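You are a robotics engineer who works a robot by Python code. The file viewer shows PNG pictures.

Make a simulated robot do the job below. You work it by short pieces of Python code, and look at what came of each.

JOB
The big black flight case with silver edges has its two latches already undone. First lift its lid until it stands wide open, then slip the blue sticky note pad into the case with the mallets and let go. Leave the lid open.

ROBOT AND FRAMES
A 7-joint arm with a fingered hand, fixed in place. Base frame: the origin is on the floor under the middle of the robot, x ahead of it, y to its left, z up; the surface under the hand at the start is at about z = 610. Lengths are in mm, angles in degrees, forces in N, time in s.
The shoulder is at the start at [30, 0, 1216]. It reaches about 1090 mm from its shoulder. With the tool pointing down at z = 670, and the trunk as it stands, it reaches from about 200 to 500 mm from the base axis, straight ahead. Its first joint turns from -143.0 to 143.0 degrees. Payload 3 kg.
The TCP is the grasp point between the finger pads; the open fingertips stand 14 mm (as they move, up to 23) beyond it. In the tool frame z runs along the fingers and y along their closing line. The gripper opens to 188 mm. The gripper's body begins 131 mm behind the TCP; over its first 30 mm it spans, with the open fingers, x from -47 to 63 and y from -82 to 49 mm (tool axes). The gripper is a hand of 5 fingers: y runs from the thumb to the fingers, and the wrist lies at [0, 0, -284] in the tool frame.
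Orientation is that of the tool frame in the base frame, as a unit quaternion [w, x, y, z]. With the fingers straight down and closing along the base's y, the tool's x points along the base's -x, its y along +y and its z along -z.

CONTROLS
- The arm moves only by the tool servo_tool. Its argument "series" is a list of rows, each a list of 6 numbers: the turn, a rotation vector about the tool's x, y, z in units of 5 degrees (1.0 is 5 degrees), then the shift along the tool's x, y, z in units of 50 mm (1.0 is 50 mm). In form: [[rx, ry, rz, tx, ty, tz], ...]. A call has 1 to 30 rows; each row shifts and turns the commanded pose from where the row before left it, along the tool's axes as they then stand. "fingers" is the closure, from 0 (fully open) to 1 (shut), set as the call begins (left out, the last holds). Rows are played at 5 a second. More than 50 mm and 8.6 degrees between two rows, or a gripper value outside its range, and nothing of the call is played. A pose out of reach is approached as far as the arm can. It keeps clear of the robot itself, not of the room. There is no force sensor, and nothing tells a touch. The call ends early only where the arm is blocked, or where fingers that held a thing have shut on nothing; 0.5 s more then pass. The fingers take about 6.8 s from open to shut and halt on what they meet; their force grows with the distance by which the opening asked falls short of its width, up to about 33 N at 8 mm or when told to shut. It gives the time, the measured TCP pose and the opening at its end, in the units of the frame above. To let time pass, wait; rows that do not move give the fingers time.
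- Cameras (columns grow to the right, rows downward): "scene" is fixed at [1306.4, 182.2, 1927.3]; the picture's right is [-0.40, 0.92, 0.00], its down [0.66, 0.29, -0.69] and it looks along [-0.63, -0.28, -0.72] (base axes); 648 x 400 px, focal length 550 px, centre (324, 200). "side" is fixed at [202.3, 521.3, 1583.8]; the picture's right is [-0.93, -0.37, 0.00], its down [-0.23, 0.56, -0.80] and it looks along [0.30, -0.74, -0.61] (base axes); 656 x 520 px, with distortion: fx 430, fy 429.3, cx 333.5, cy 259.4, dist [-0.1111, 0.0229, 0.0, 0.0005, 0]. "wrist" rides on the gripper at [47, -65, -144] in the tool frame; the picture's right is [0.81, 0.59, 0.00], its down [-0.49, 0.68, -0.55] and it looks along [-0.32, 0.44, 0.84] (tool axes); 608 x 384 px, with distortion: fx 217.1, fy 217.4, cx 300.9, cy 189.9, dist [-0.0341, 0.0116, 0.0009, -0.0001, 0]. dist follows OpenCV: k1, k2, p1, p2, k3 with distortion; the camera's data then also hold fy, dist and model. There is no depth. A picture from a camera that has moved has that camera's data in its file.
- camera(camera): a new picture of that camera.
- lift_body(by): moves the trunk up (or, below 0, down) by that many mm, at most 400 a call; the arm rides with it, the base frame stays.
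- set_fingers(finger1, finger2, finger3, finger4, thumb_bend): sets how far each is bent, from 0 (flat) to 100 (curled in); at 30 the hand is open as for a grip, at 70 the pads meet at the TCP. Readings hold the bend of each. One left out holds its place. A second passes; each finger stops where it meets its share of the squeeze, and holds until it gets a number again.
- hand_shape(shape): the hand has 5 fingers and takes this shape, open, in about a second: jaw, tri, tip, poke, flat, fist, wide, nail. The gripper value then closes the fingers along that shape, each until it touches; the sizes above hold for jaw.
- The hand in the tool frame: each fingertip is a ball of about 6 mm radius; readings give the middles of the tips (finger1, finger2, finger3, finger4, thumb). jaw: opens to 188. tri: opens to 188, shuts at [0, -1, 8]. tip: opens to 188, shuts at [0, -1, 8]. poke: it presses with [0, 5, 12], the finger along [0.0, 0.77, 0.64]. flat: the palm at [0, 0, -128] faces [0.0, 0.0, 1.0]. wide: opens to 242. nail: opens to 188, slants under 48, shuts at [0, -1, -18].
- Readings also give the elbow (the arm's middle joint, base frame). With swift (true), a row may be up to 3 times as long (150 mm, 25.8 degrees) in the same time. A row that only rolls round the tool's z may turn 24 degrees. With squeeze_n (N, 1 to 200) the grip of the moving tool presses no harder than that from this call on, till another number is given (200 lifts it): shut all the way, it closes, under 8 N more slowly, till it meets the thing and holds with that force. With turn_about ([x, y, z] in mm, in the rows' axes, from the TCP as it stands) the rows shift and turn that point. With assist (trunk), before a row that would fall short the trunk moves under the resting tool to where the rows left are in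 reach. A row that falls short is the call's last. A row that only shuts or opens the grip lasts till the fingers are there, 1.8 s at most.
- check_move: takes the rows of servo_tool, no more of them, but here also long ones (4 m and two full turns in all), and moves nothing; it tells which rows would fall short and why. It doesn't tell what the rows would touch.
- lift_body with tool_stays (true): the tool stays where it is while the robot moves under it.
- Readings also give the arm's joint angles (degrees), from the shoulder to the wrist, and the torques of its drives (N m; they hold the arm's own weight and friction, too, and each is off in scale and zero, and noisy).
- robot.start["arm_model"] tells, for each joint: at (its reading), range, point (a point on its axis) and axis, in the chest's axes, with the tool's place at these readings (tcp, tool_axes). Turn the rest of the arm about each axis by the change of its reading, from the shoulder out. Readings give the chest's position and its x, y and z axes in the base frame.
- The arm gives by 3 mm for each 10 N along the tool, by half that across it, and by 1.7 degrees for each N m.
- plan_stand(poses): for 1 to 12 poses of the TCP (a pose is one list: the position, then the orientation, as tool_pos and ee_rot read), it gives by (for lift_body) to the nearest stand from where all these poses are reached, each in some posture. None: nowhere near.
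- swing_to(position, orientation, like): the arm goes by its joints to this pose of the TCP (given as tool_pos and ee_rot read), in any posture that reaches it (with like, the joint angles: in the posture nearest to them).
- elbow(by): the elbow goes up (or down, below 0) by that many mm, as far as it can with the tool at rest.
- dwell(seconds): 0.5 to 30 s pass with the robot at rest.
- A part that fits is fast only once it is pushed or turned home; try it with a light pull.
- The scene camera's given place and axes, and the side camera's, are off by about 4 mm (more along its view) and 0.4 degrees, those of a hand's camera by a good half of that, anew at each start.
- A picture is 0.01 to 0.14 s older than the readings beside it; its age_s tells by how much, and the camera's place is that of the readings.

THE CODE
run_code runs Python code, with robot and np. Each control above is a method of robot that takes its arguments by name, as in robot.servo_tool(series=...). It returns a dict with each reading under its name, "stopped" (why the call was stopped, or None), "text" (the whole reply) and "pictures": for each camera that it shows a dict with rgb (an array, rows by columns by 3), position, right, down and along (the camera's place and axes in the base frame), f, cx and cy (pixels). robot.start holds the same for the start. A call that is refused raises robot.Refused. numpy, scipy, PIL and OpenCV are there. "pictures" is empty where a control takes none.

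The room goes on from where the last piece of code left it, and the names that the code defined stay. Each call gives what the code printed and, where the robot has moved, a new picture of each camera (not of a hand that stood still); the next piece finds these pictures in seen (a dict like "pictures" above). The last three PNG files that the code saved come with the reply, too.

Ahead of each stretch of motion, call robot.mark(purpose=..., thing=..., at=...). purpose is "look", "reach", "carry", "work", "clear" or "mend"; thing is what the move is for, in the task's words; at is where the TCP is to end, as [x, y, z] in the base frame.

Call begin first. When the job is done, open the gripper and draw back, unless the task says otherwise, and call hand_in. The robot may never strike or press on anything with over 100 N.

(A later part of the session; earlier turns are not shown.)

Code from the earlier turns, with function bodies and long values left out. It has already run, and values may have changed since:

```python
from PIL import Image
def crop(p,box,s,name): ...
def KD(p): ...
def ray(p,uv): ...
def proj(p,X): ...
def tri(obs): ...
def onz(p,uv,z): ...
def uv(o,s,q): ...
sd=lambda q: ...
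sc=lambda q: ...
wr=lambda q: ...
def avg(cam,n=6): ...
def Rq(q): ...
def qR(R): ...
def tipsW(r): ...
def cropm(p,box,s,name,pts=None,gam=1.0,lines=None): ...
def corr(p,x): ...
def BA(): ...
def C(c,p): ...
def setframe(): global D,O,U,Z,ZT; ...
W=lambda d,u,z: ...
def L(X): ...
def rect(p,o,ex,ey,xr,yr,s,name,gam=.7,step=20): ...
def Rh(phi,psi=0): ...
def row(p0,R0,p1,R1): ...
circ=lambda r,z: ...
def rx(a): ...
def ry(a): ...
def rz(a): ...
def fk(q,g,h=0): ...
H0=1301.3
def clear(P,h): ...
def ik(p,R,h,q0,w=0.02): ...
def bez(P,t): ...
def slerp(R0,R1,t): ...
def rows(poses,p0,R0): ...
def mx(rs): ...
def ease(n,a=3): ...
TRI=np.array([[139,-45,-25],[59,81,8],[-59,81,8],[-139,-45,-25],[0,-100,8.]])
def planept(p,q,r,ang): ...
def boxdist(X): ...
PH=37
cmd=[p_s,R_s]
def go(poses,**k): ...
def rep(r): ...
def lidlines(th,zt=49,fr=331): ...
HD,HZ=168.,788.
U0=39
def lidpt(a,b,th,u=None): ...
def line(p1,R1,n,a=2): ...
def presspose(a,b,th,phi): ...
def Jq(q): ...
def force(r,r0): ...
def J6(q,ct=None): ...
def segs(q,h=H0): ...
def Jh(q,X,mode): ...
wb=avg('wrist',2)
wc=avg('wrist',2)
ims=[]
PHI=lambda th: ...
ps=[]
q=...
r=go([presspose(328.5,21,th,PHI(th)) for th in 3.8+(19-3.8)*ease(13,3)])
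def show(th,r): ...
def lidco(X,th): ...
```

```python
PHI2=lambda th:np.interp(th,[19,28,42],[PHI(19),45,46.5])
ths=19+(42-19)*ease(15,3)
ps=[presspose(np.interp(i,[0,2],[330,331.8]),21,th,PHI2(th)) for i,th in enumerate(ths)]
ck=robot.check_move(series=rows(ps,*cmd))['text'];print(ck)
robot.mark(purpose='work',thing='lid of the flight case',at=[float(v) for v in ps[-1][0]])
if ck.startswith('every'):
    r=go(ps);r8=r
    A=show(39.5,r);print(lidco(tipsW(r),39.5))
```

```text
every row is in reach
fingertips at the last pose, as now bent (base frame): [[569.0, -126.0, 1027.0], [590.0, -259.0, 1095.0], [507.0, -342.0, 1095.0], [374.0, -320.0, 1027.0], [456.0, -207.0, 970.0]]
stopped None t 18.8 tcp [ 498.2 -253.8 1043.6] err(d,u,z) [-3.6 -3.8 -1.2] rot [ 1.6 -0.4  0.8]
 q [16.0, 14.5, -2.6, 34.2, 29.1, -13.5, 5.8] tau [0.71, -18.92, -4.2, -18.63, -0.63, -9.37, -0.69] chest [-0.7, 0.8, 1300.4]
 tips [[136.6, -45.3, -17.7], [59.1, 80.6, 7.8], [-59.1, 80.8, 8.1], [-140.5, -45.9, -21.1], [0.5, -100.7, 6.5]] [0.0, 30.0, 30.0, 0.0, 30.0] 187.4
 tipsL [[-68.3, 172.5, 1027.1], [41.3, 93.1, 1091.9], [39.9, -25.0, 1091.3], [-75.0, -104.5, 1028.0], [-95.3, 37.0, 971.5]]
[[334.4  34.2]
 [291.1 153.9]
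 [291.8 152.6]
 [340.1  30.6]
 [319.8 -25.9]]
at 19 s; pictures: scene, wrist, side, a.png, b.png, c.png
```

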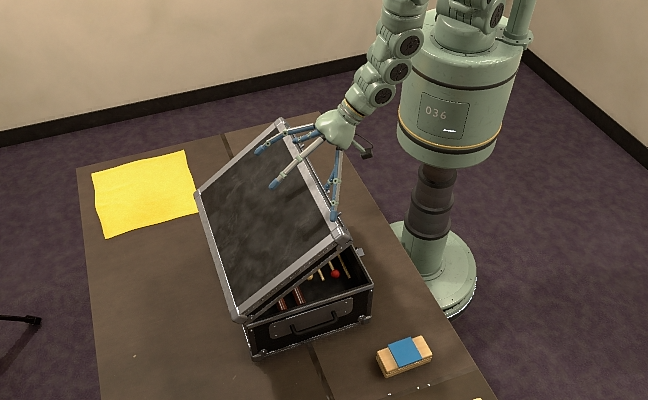

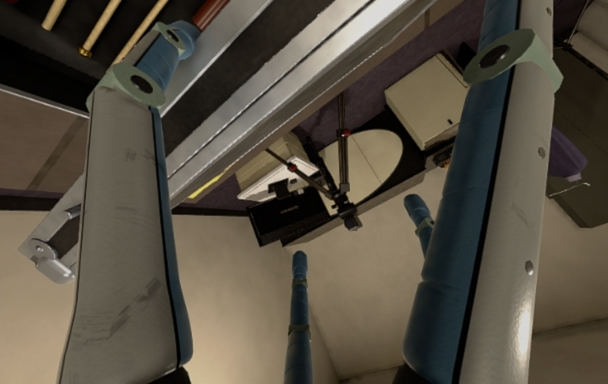

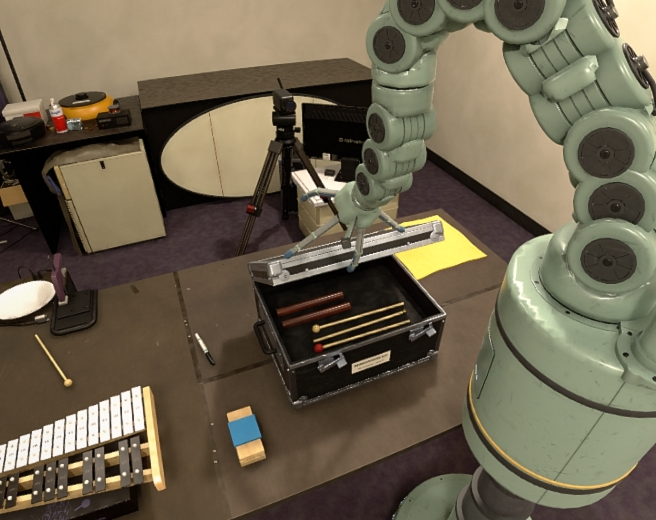

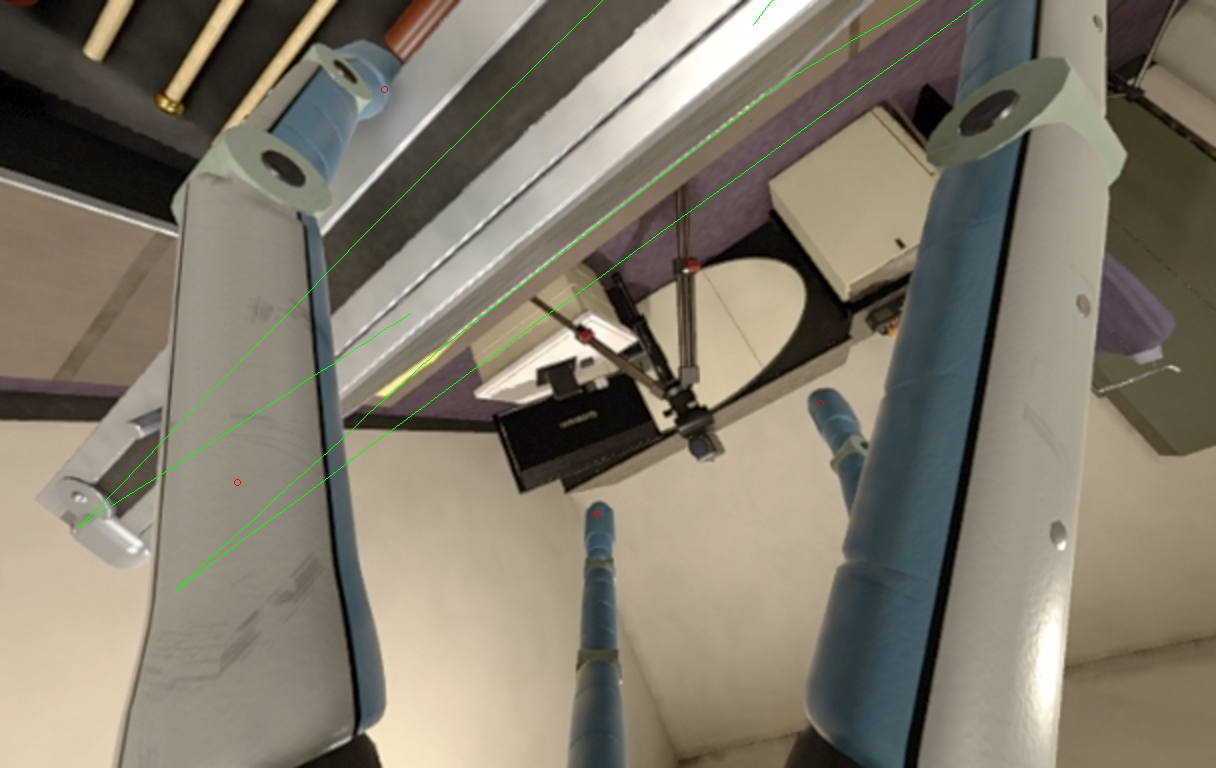

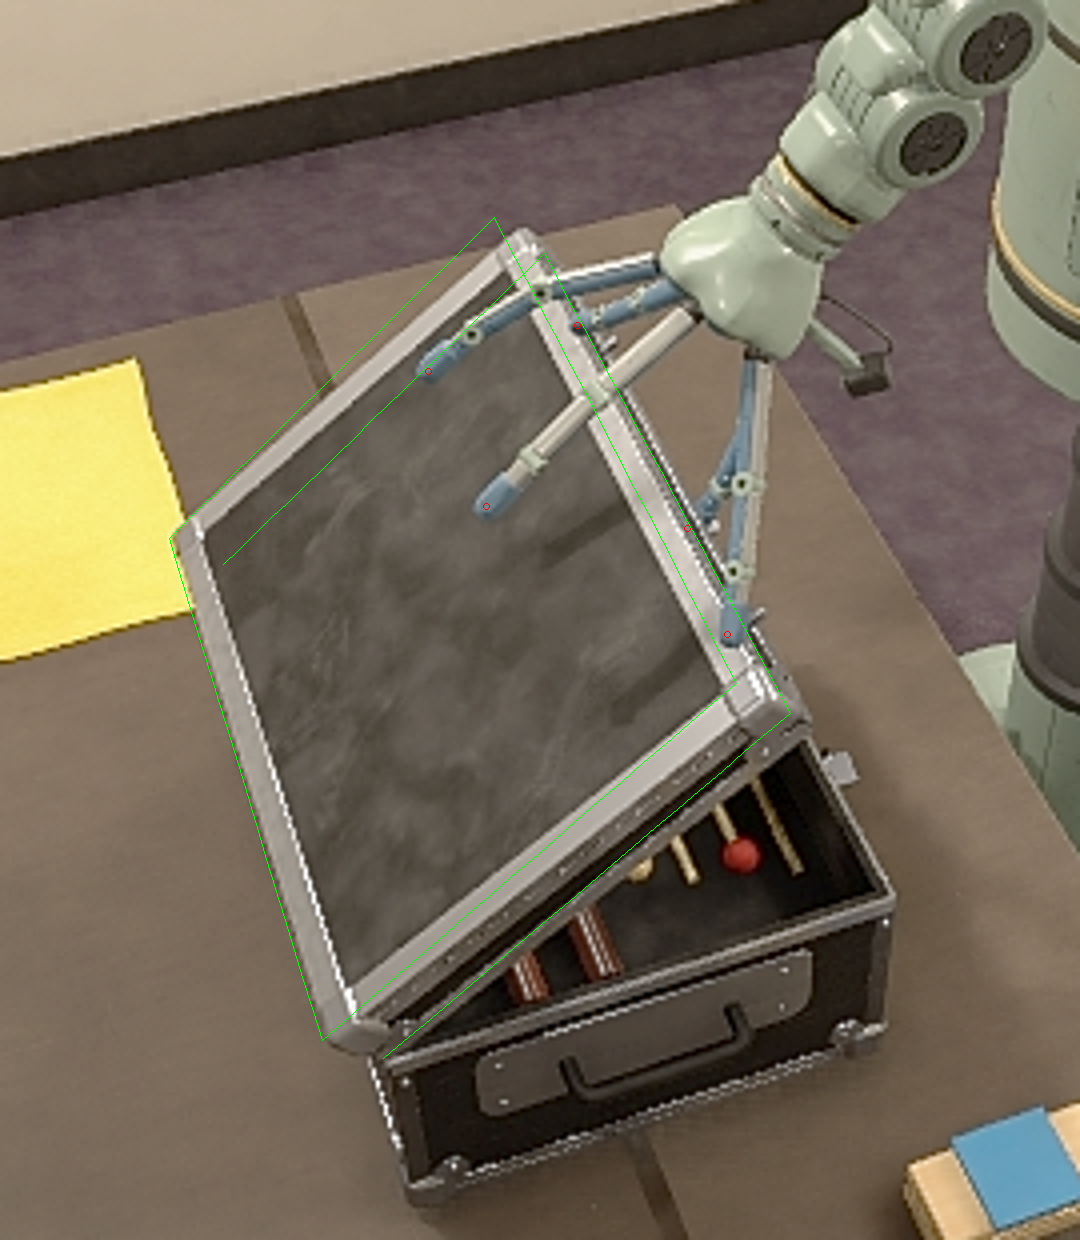

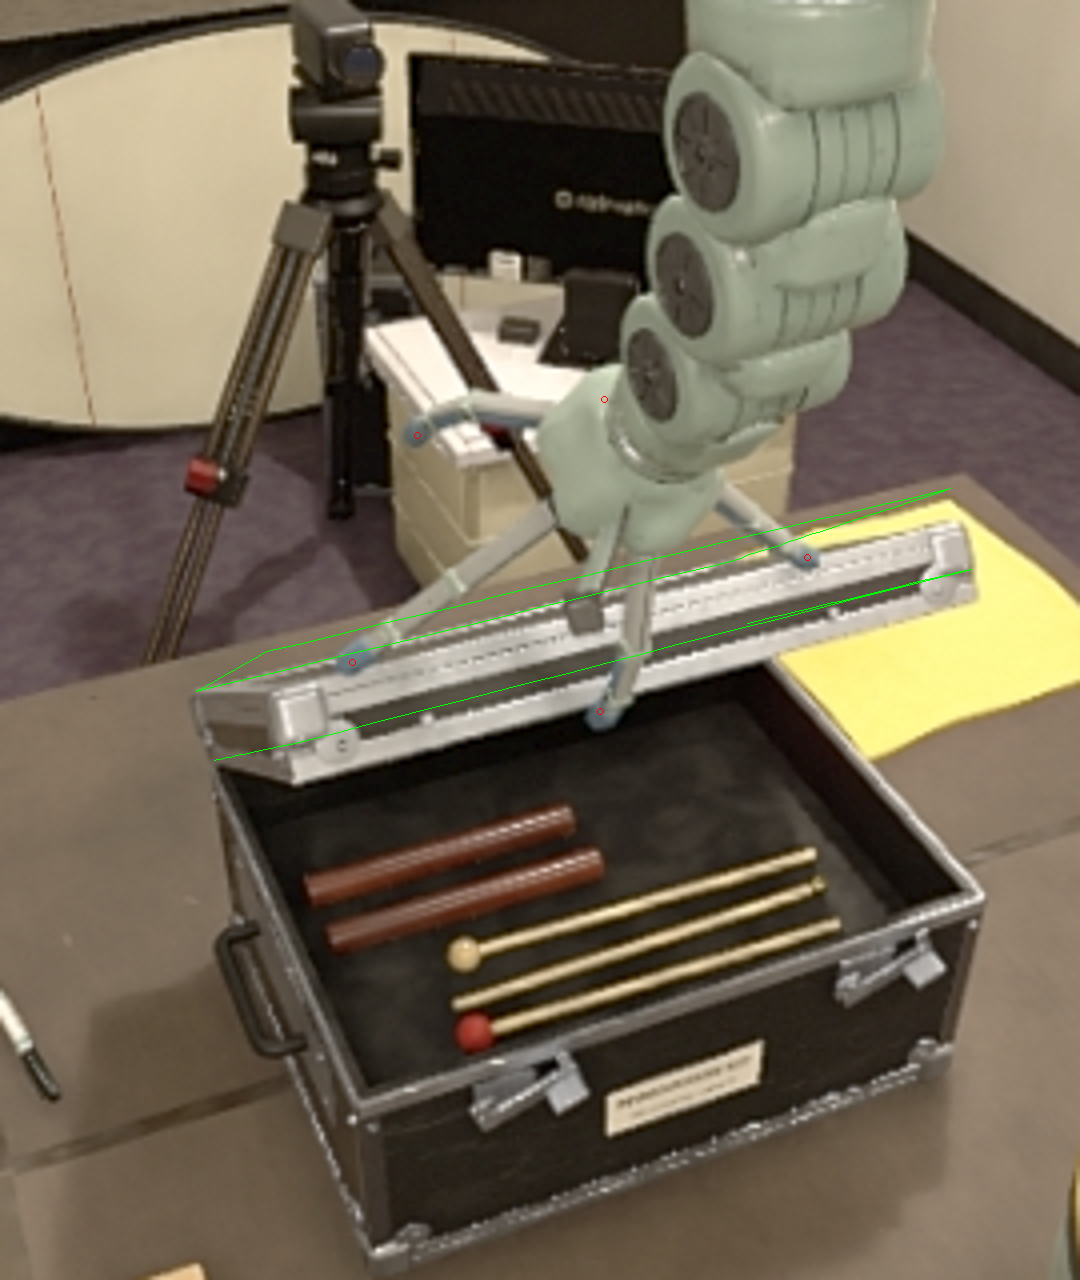

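```python
TH=np.array([0.7,-100.4,8.1])
a0,b0=lidco(cmd[0]+cmd[1]@TH,36);print(a0,b0,lidco(tipsW(r),36))
def thumbpose(a,b,th,phi):
    R=Rh(phi);return lidpt(a,b,th,U0+.7)-R@TH,R
ths=36+(66-36)*ease(16,4)
ps=[thumbpose(np.interp(th,[36,40,50],[a0,a0,313]),np.interp(th,[36,50],[b0,-4.5]),th,np.interp(th,[36,44,66],[46.5,44,43])) for th in ths]
for th,(p,R) in zip(ths,ps): print(round(th,1),lidco(p+TRI@R.T,th)[[0,4]].ravel())
ck=robot.check_move(series=rows(ps,*cmd))['text'];print(ck)
robot.mark(purpose='work',thing='lid of the flight case',at=[float(v) for v in ps[-1][0]])
if ck.startswith('every') and 310<a0<320:
    r=go(ps);r9=r
    A=show(66,r);print(lidco(tipsW(r),66))
```

```text
314.2413426521936 -3.591670600731902 [[331.7  54.6]
 [281.2 171.4]
 [281.9 170.1]
 [337.6  51.3]
 [320.8  -6.3]]
36.6 [329.6  55.2 314.3  -3.2]
37.7 [331.2  54.7 314.3  -3.3]
39.5 [333.5  53.9 314.3  -3.4]
41.8 [336.3  52.6 314.1  -3.6]
44.1 [338.9  51.2 313.8  -3.7]
46.4 [340.9  50.  313.6  -3.9]
48.7 [342.9  48.6 313.3  -4. ]
51.0 [345.   47.3 313.2  -4.1]
53.3 [347.1  45.9 313.2  -4.1]
55.6 [349.2  44.4 313.2  -4.1]
57.9 [351.2  42.8 313.2  -4.1]
60.2 [353.2  41.2 313.2  -4.1]
62.5 [355.1  39.4 313.2  -4.2]
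64.3 [356.4  38.1 313.2  -4.2]
65.4 [357.3  37.2 313.2  -4.2]
66.0 [357.8  36.7 313.2  -4.2]
every row is in reach
fingertips at the last pose, as now bent (base frame): [[655.0, -213.0, 1130.0], [673.0, -342.0, 1205.0], [589.0, -425.0, 1205.0], [455.0, -407.0, 1132.0], [543.0, -295.0, 1072.0]]
stopped None t 22.4 tcp [ 589.1 -340.6 1152.4] err(d,u,z) [ 1.8 -0.5  1.3] rot [-0.1  0.1  0.1]
 q [30.9, 13.0, -12.6, 27.3, 35.1, -4.2, 0.9] tau [1.32, -16.59, 1.07, -6.2, 0.03, -2.66, -0.13] chest [1.4, 0.0, 1300.8]
 tips [[138.1, -45.1, -17.7], [59.1, 80.6, 7.8], [-59.1, 80.8, 8.1], [-135.5, -43.5, -15.6], [0.2, -100.3, 7.3]] [0.0, 30.0, 30.0, 0.0, 30.0] 187.7
 tipsL [[57.2, 176.7, 1131.9], [161.5, 97.4, 1206.4], [161.8, -20.8, 1205.9], [59.9, -96.9, 1130.7], [38.0, 39.0, 1073.9]]
[[359.2  38.7]
 [384.9 164.2]
 [384.3 164.3]
 [357.   40.6]
 [314.1  -2.5]]
at 22 s; pictures: scene, wrist, side, a.png, b.png, c.png
```

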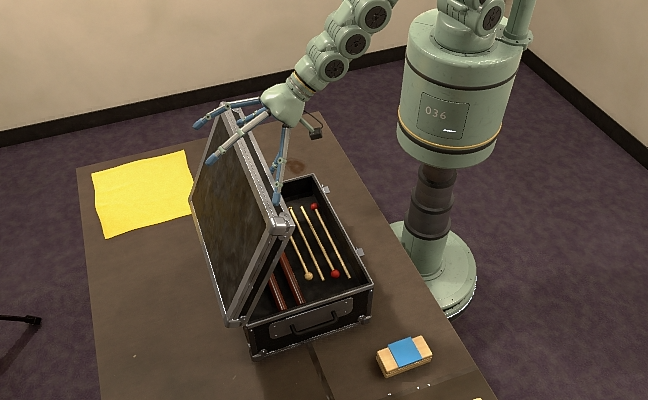

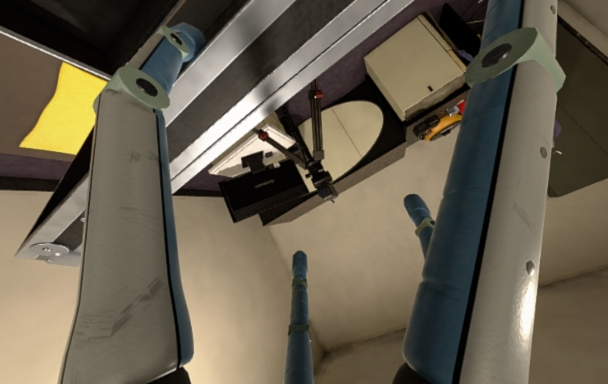

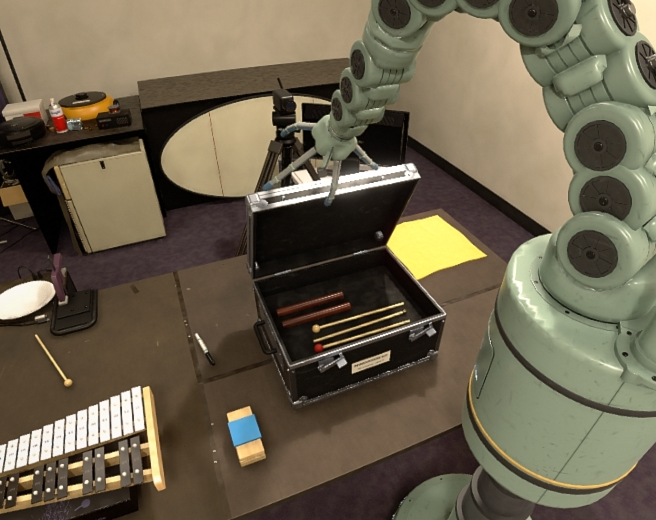

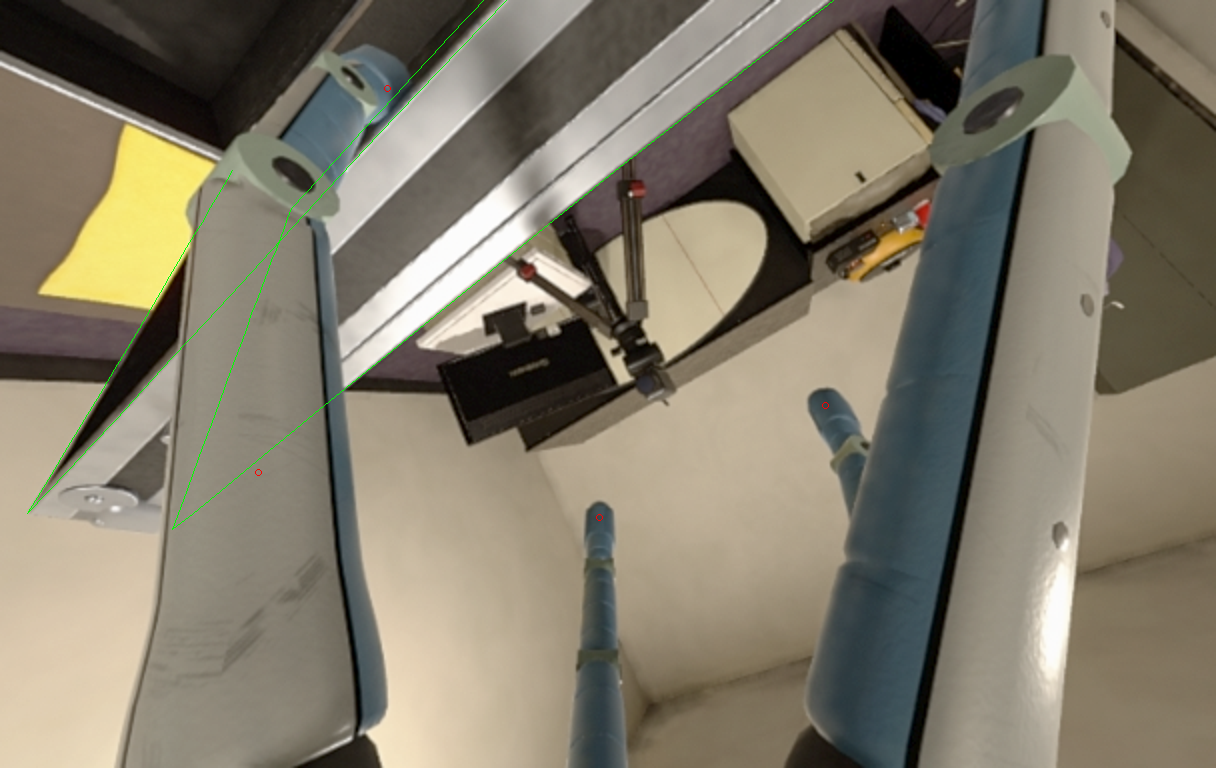

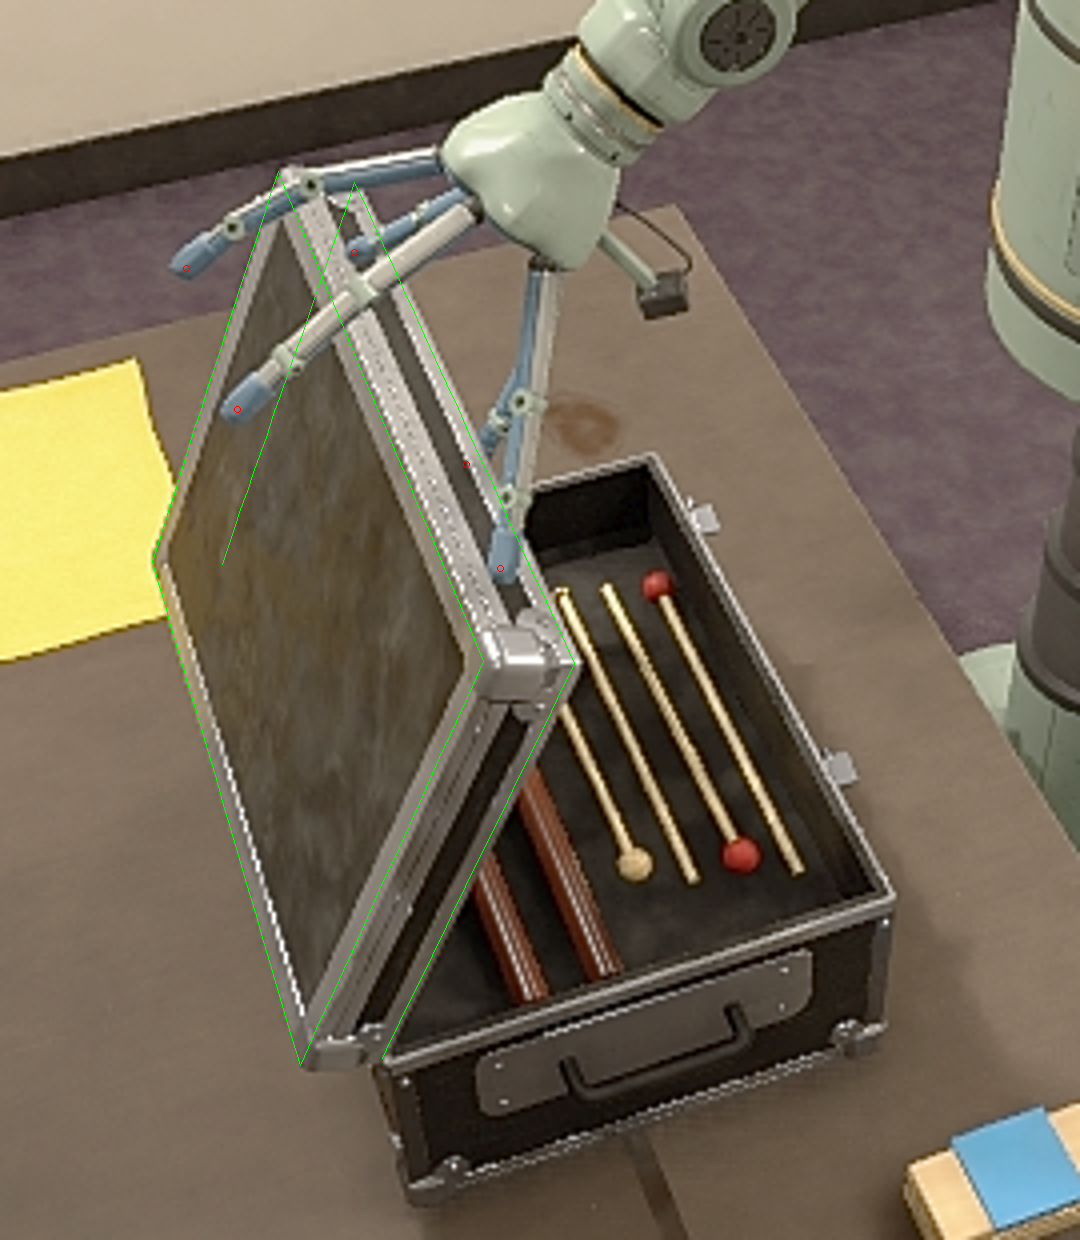

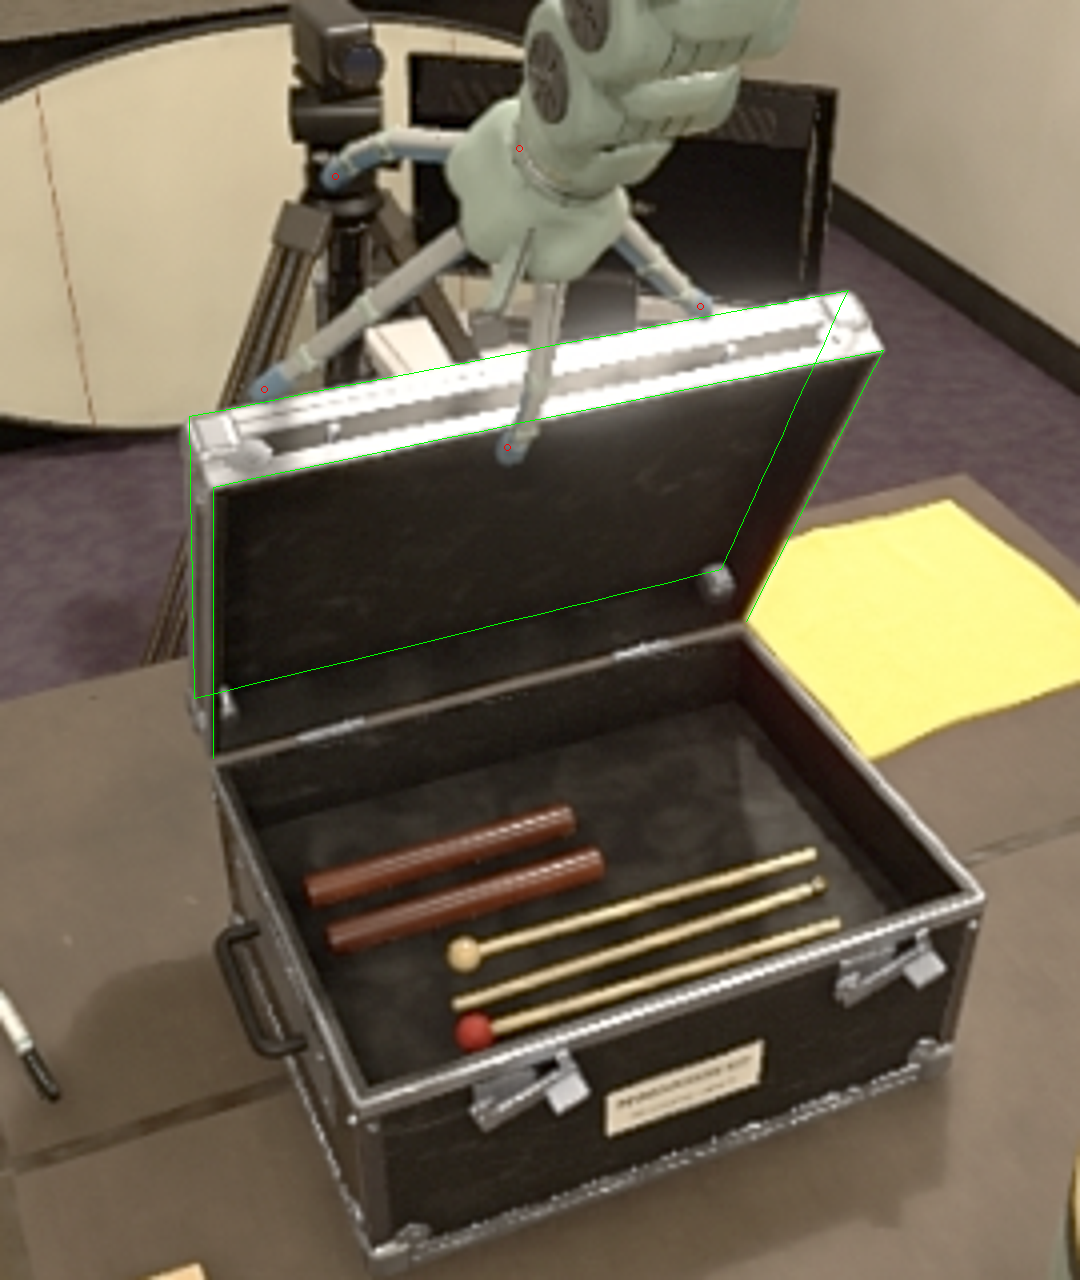

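```python
A66=A
robot.mark(purpose='work',thing='lid of the flight case',at=[float(v) for v in cmd[0]])
r=robot.set_fingers(finger1=46,finger4=46);rep(r);print(lidco(tipsW(r),66))
```

```text
stopped None t 23.6 tcp [ 587.9 -341.7 1151.6] err(d,u,z) [ 1.7 -2.1  0.5] rot [-0.1  0.2  0. ]
 q [30.8, 13.0, -12.5, 27.3, 34.9, -4.3, 0.8] tau [1.07, -15.94, 0.58, -6.31, 0.17, -2.35, -0.1] chest [1.4, 0.1, 1300.7]
 tips [[86.0, -27.7, 10.4], [59.1, 80.6, 7.8], [-59.1, 80.8, 8.1], [-99.8, -32.3, 7.1], [-0.8, -98.6, 7.5]] [34.0, 30.0, 30.0, 27.0, 28.0] 97.1
 tipsL [[89.4, 122.9, 1124.4], [161.2, 96.0, 1205.5], [161.9, -22.2, 1205.2], [84.3, -62.9, 1122.8], [39.3, 36.1, 1074.2]]
[[339.3  65. ]
 [384.2 163.6]
 [383.6 164.1]
 [339.9  59.8]
 [313.8  -1.2]]
at 24 s; pictures: scene, wrist, side
```

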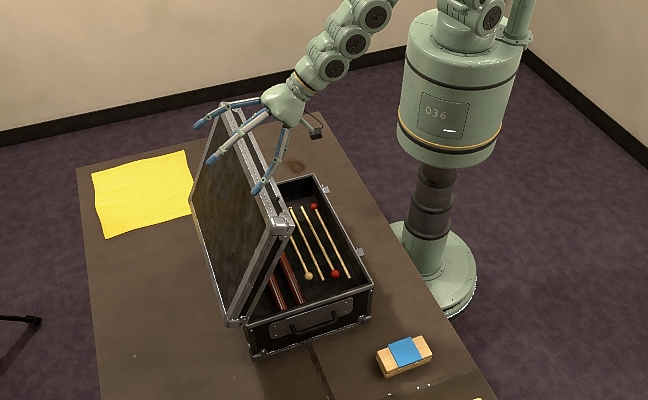

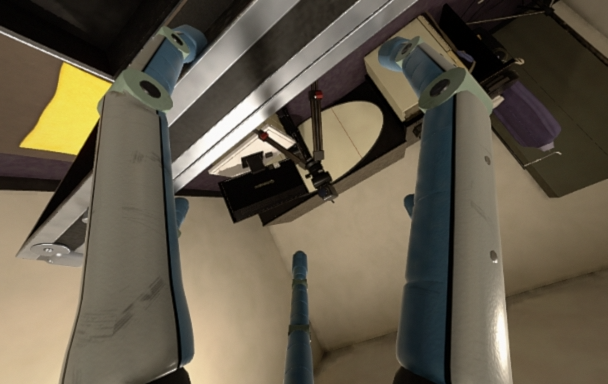

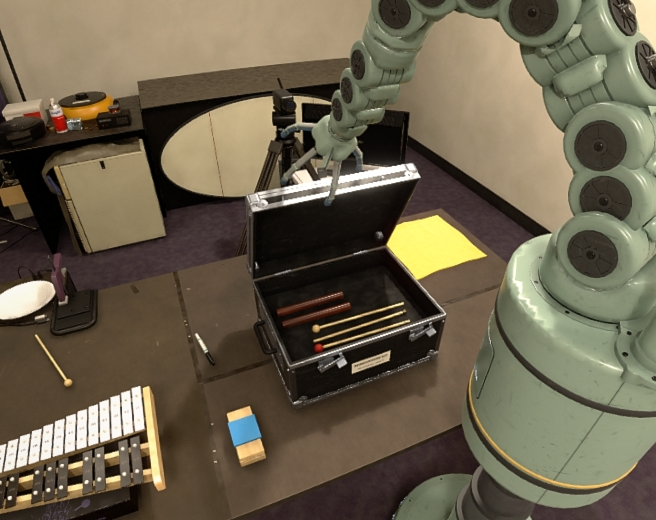

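```python
r=robot.dwell(seconds=0.5);rep(r);print(lidco(tipsW(r),66))
```

```text
stopped None t 24.1 tcp [ 587.9 -341.6 1151.6] err(d,u,z) [ 1.6 -2.1  0.5] rot [-0.1  0.2  0. ]
 q [30.8, 13.0, -12.5, 27.3, 34.9, -4.3, 0.8] tau [1.23, -15.94, 0.77, -6.26, 0.1, -2.43, -0.09] chest [1.4, 0.1, 1300.7]
 tips [[71.6, -23.1, 10.2], [59.1, 80.6, 7.8], [-59.1, 80.8, 8.1], [-83.5, -26.7, 9.6], [-0.8, -98.6, 7.5]] [40.0, 30.0, 30.0, 35.0, 31.0] 89.7
 tipsL [[92.4, 108.6, 1127.9], [161.2, 96.1, 1205.5], [161.8, -22.1, 1205.2], [89.9, -46.5, 1125.3], [39.2, 36.2, 1074.2]]
[[341.3  69.2]
 [384.2 163.6]
 [383.6 164. ]
 [339.9  65.8]
 [313.9  -1.2]]
at 24 s; pictures: scene, wrist, side
```

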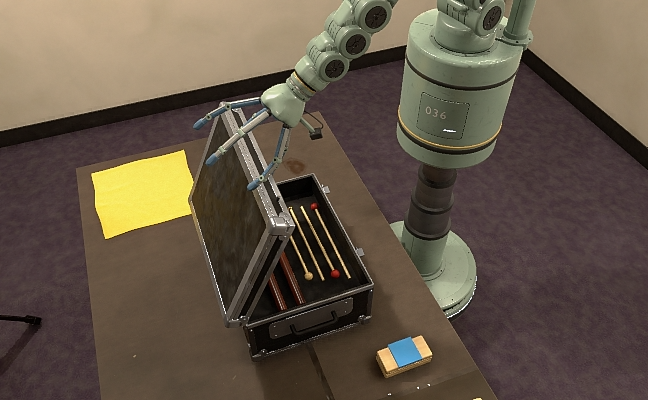

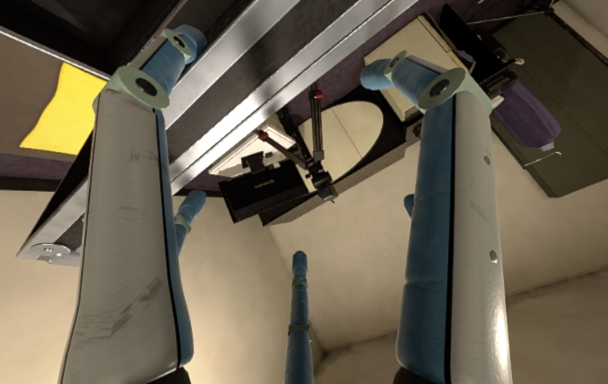

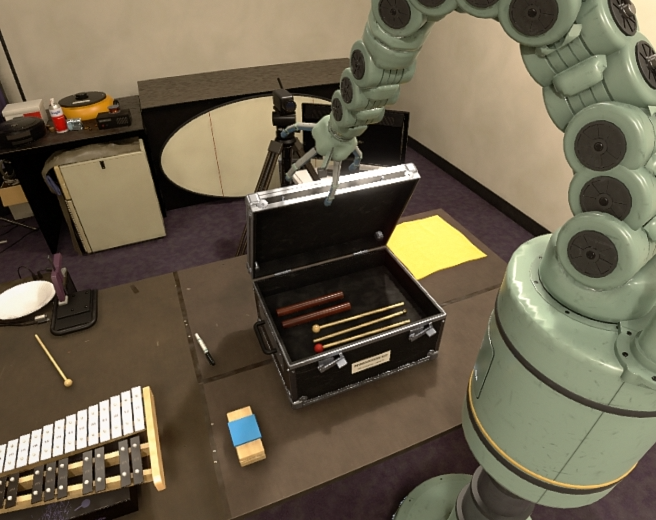

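```python
B0=cmd[1].T@(lidpt(332,51,66)-cmd[0]);print(B0)
def cagepose(by,bz,th,phi):
    R=Rh(phi);return lidpt(332,51,th)-R@np.array([0,by,bz]),R
def polyd(P,th,p,R):
    P=np.array(P,float);Q=np.concatenate([np.linspace(P[i],P[i+1],25) for i in range(len(P)-1)])
    ab=lidco(p+np.c_[np.zeros(len(Q)),Q]@R.T,th)
    f=lambda a0,a1,b0,b1:np.hypot(np.maximum(0,np.maximum(a0-ab[:,0],ab[:,0]-a1)),np.maximum(0,np.maximum(b0-ab[:,1],ab[:,1]-b1))).min()
    return round(min(f(321,332,0,51),f(0,332,42,51))-6.5,1)
THB=[(-40,-130),(-80,-71),(-94.5,-26),(-98.8,7.5)];CAT=[(-12,-130),(-25,-71),(-24,-24),(-18.5,8)]
ths=66+(87-66)*ease(14,3)
ps=[cagepose(np.interp(th,[66,70,76,87],[B0[1],-40,-38,-34]),np.interp(th,[66,67,76],[B0[2],B0[2]-2,-16]),th,np.interp(th,[66,76,87],[43,51,55])) for th in ths]
q=np.array(r['joint angles'])
for th,(p,R) in zip(ths,ps):
    q,e,c=ik(p,R,H0,q);print(round(th,1),polyd(THB,th,p,R),polyd(CAT,th,p,R),q,round(e,1))
ck=robot.check_move(series=rows(ps,*cmd))['text'];print(ck)
```

```text
[  0.  -41.9  12.3]
66.6 -1.4 16.8 [ 31.8  13.1 -13.5  26.8  37.1  -3.5  -0.3] 0.0
67.8 -1.2 15.8 [ 34.6  13.4 -15.3  25.7  40.1  -2.2  -1.9] 0.0
69.5 -1.0 14.1 [ 32.6  14.4 -10.   24.4  76.7  -2.4 -47.3] 0.1
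71.2 -1.0 12.6 [ 27.8  15.4  -2.5  23.1  95.2  -3.8 -77.1] 0.0
73.0 -1.0 11.1 [ 23.8  16.3   2.6  21.4 108.2  -4.9 -97.9] 0.0
74.8 -1.1 9.7 [  20.5   17.2    6.3   19.6  120.4   -6.  -115.4] 0.0
76.5 -1.5 8.5 [  18.3   18.2    8.4   17.7  131.    -7.  -128.9] 0.0
78.2 -0.9 7.8 [  17.3   18.9    9.3   16.3  138.1   -7.8 -137.2] 0.0
80.0 -0.4 7.2 [  16.8   19.7    9.6   14.8  144.8   -8.8 -144.3] 0.0
81.8 0.2 6.6 [  16.9   20.6    9.4   13.3  150.7   -9.8 -150.1] 0.0
83.5 0.8 6.0 [  17.4   21.6    9.    11.7  155.9  -11.  -154.7] 0.0
85.2 1.4 5.4 [  18.4   22.6    8.2   10.1  160.4  -12.3 -158.3] 0.0
86.4 1.8 4.9 [  19.3   23.4    7.6    8.9  163.   -13.3 -160.2] 0.0
87.0 2.1 4.7 [  18.9   23.8    7.9    8.1  164.   -13.9 -161.4] 0.0
every row is in reach
fingertips at the last pose, as now bent (base frame): [[728.0, -379.0, 1107.0], [778.0, -448.0, 1168.0], [694.0, -531.0, 1168.0], [615.0, -487.0, 1105.0], [632.0, -385.0, 1065.0]]
at 24 s; pictures: scene, wrist, side
```

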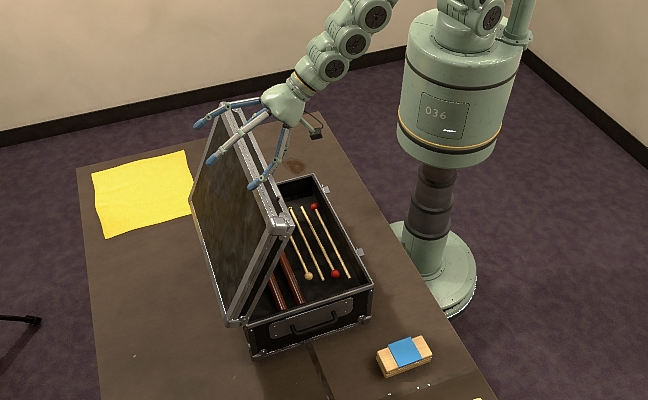

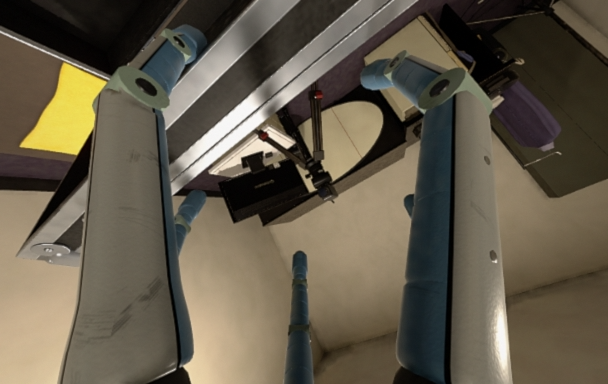

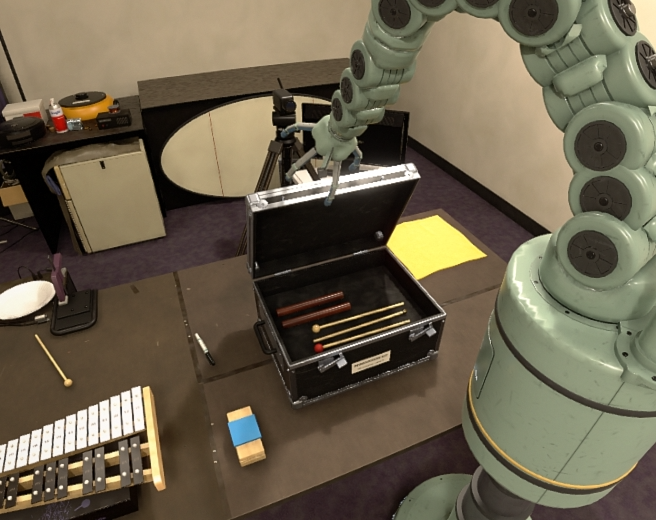

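```python
ext=[cagepose(-30,-18,th,phi) for th,phi in [(90,54),(94,51),(98,47),(102,43),(106,38),(110,32)]]
print(robot.check_move(series=rows(ps+ext,*cmd))['text'])
robot.mark(purpose='work',thing='lid of the flight case',at=[float(v) for v in ps[-1][0]])
r=go(ps);r10=r
def show(th,r):
    A={c:avg(c,2) for c in ('side','scene','wrist')}
    cropm(C('wrist',A['wrist']),(0,0,608,384),2,'a.png',tipsW(r),lines=lidlines(th,51,332),gam=.7)
    cropm(C('scene',A['scene']),(100,60,400,370),4,'b.png',tipsW(r),gam=.7,lines=lidlines(th,51,332))
    cropm(C('side',A['side']),(200,70,470,410),4,'c.png',tipsW(r),gam=.7,lines=lidlines(th,51,332))
    return A
A=show(87,r);print(lidco(tipsW(r),87))
```

```text
every row is in reach
fingertips at the last pose, as now bent (base frame): [[821.0, -472.0, 1073.0], [849.0, -519.0, 1163.0], [766.0, -603.0, 1163.0], [709.0, -581.0, 1070.0], [740.0, -493.0, 1010.0]]
stopped None t 28.3 tcp [ 687.7 -440.7 1128.7] err(d,u,z) [ 2.8 -1.1  0.1] rot [ 0.1 -0.2  0. ]
 q [59.7, 26.6, -20.3, 2.8, -10.8, 18.5, 31.3] tau [0.74, -14.79, 0.01, -4.12, -0.21, -0.18, -0.03] chest [1.4, 0.0, 1301.2]
 tips [[58.8, -18.4, 7.6], [59.1, 80.6, 7.8], [-59.1, 80.8, 8.1], [-58.3, -19.7, 6.7], [0.3, -96.6, 8.7]] [46.0, 30.0, 30.0, 47.0, 32.0] 82.5
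 tipsL [[230.8, 96.7, 1111.8], [312.1, 96.9, 1168.3], [312.2, -21.3, 1168.5], [229.0, -20.4, 1112.1], [167.2, 38.2, 1066.3]]
[[320.1  79.7]
 [372.2 163.8]
 [372.4 163.9]
 [320.4  77.9]
 [277.9  13.8]]
at 28 s; pictures: scene, wrist, side, a.png, b.png, c.png
```

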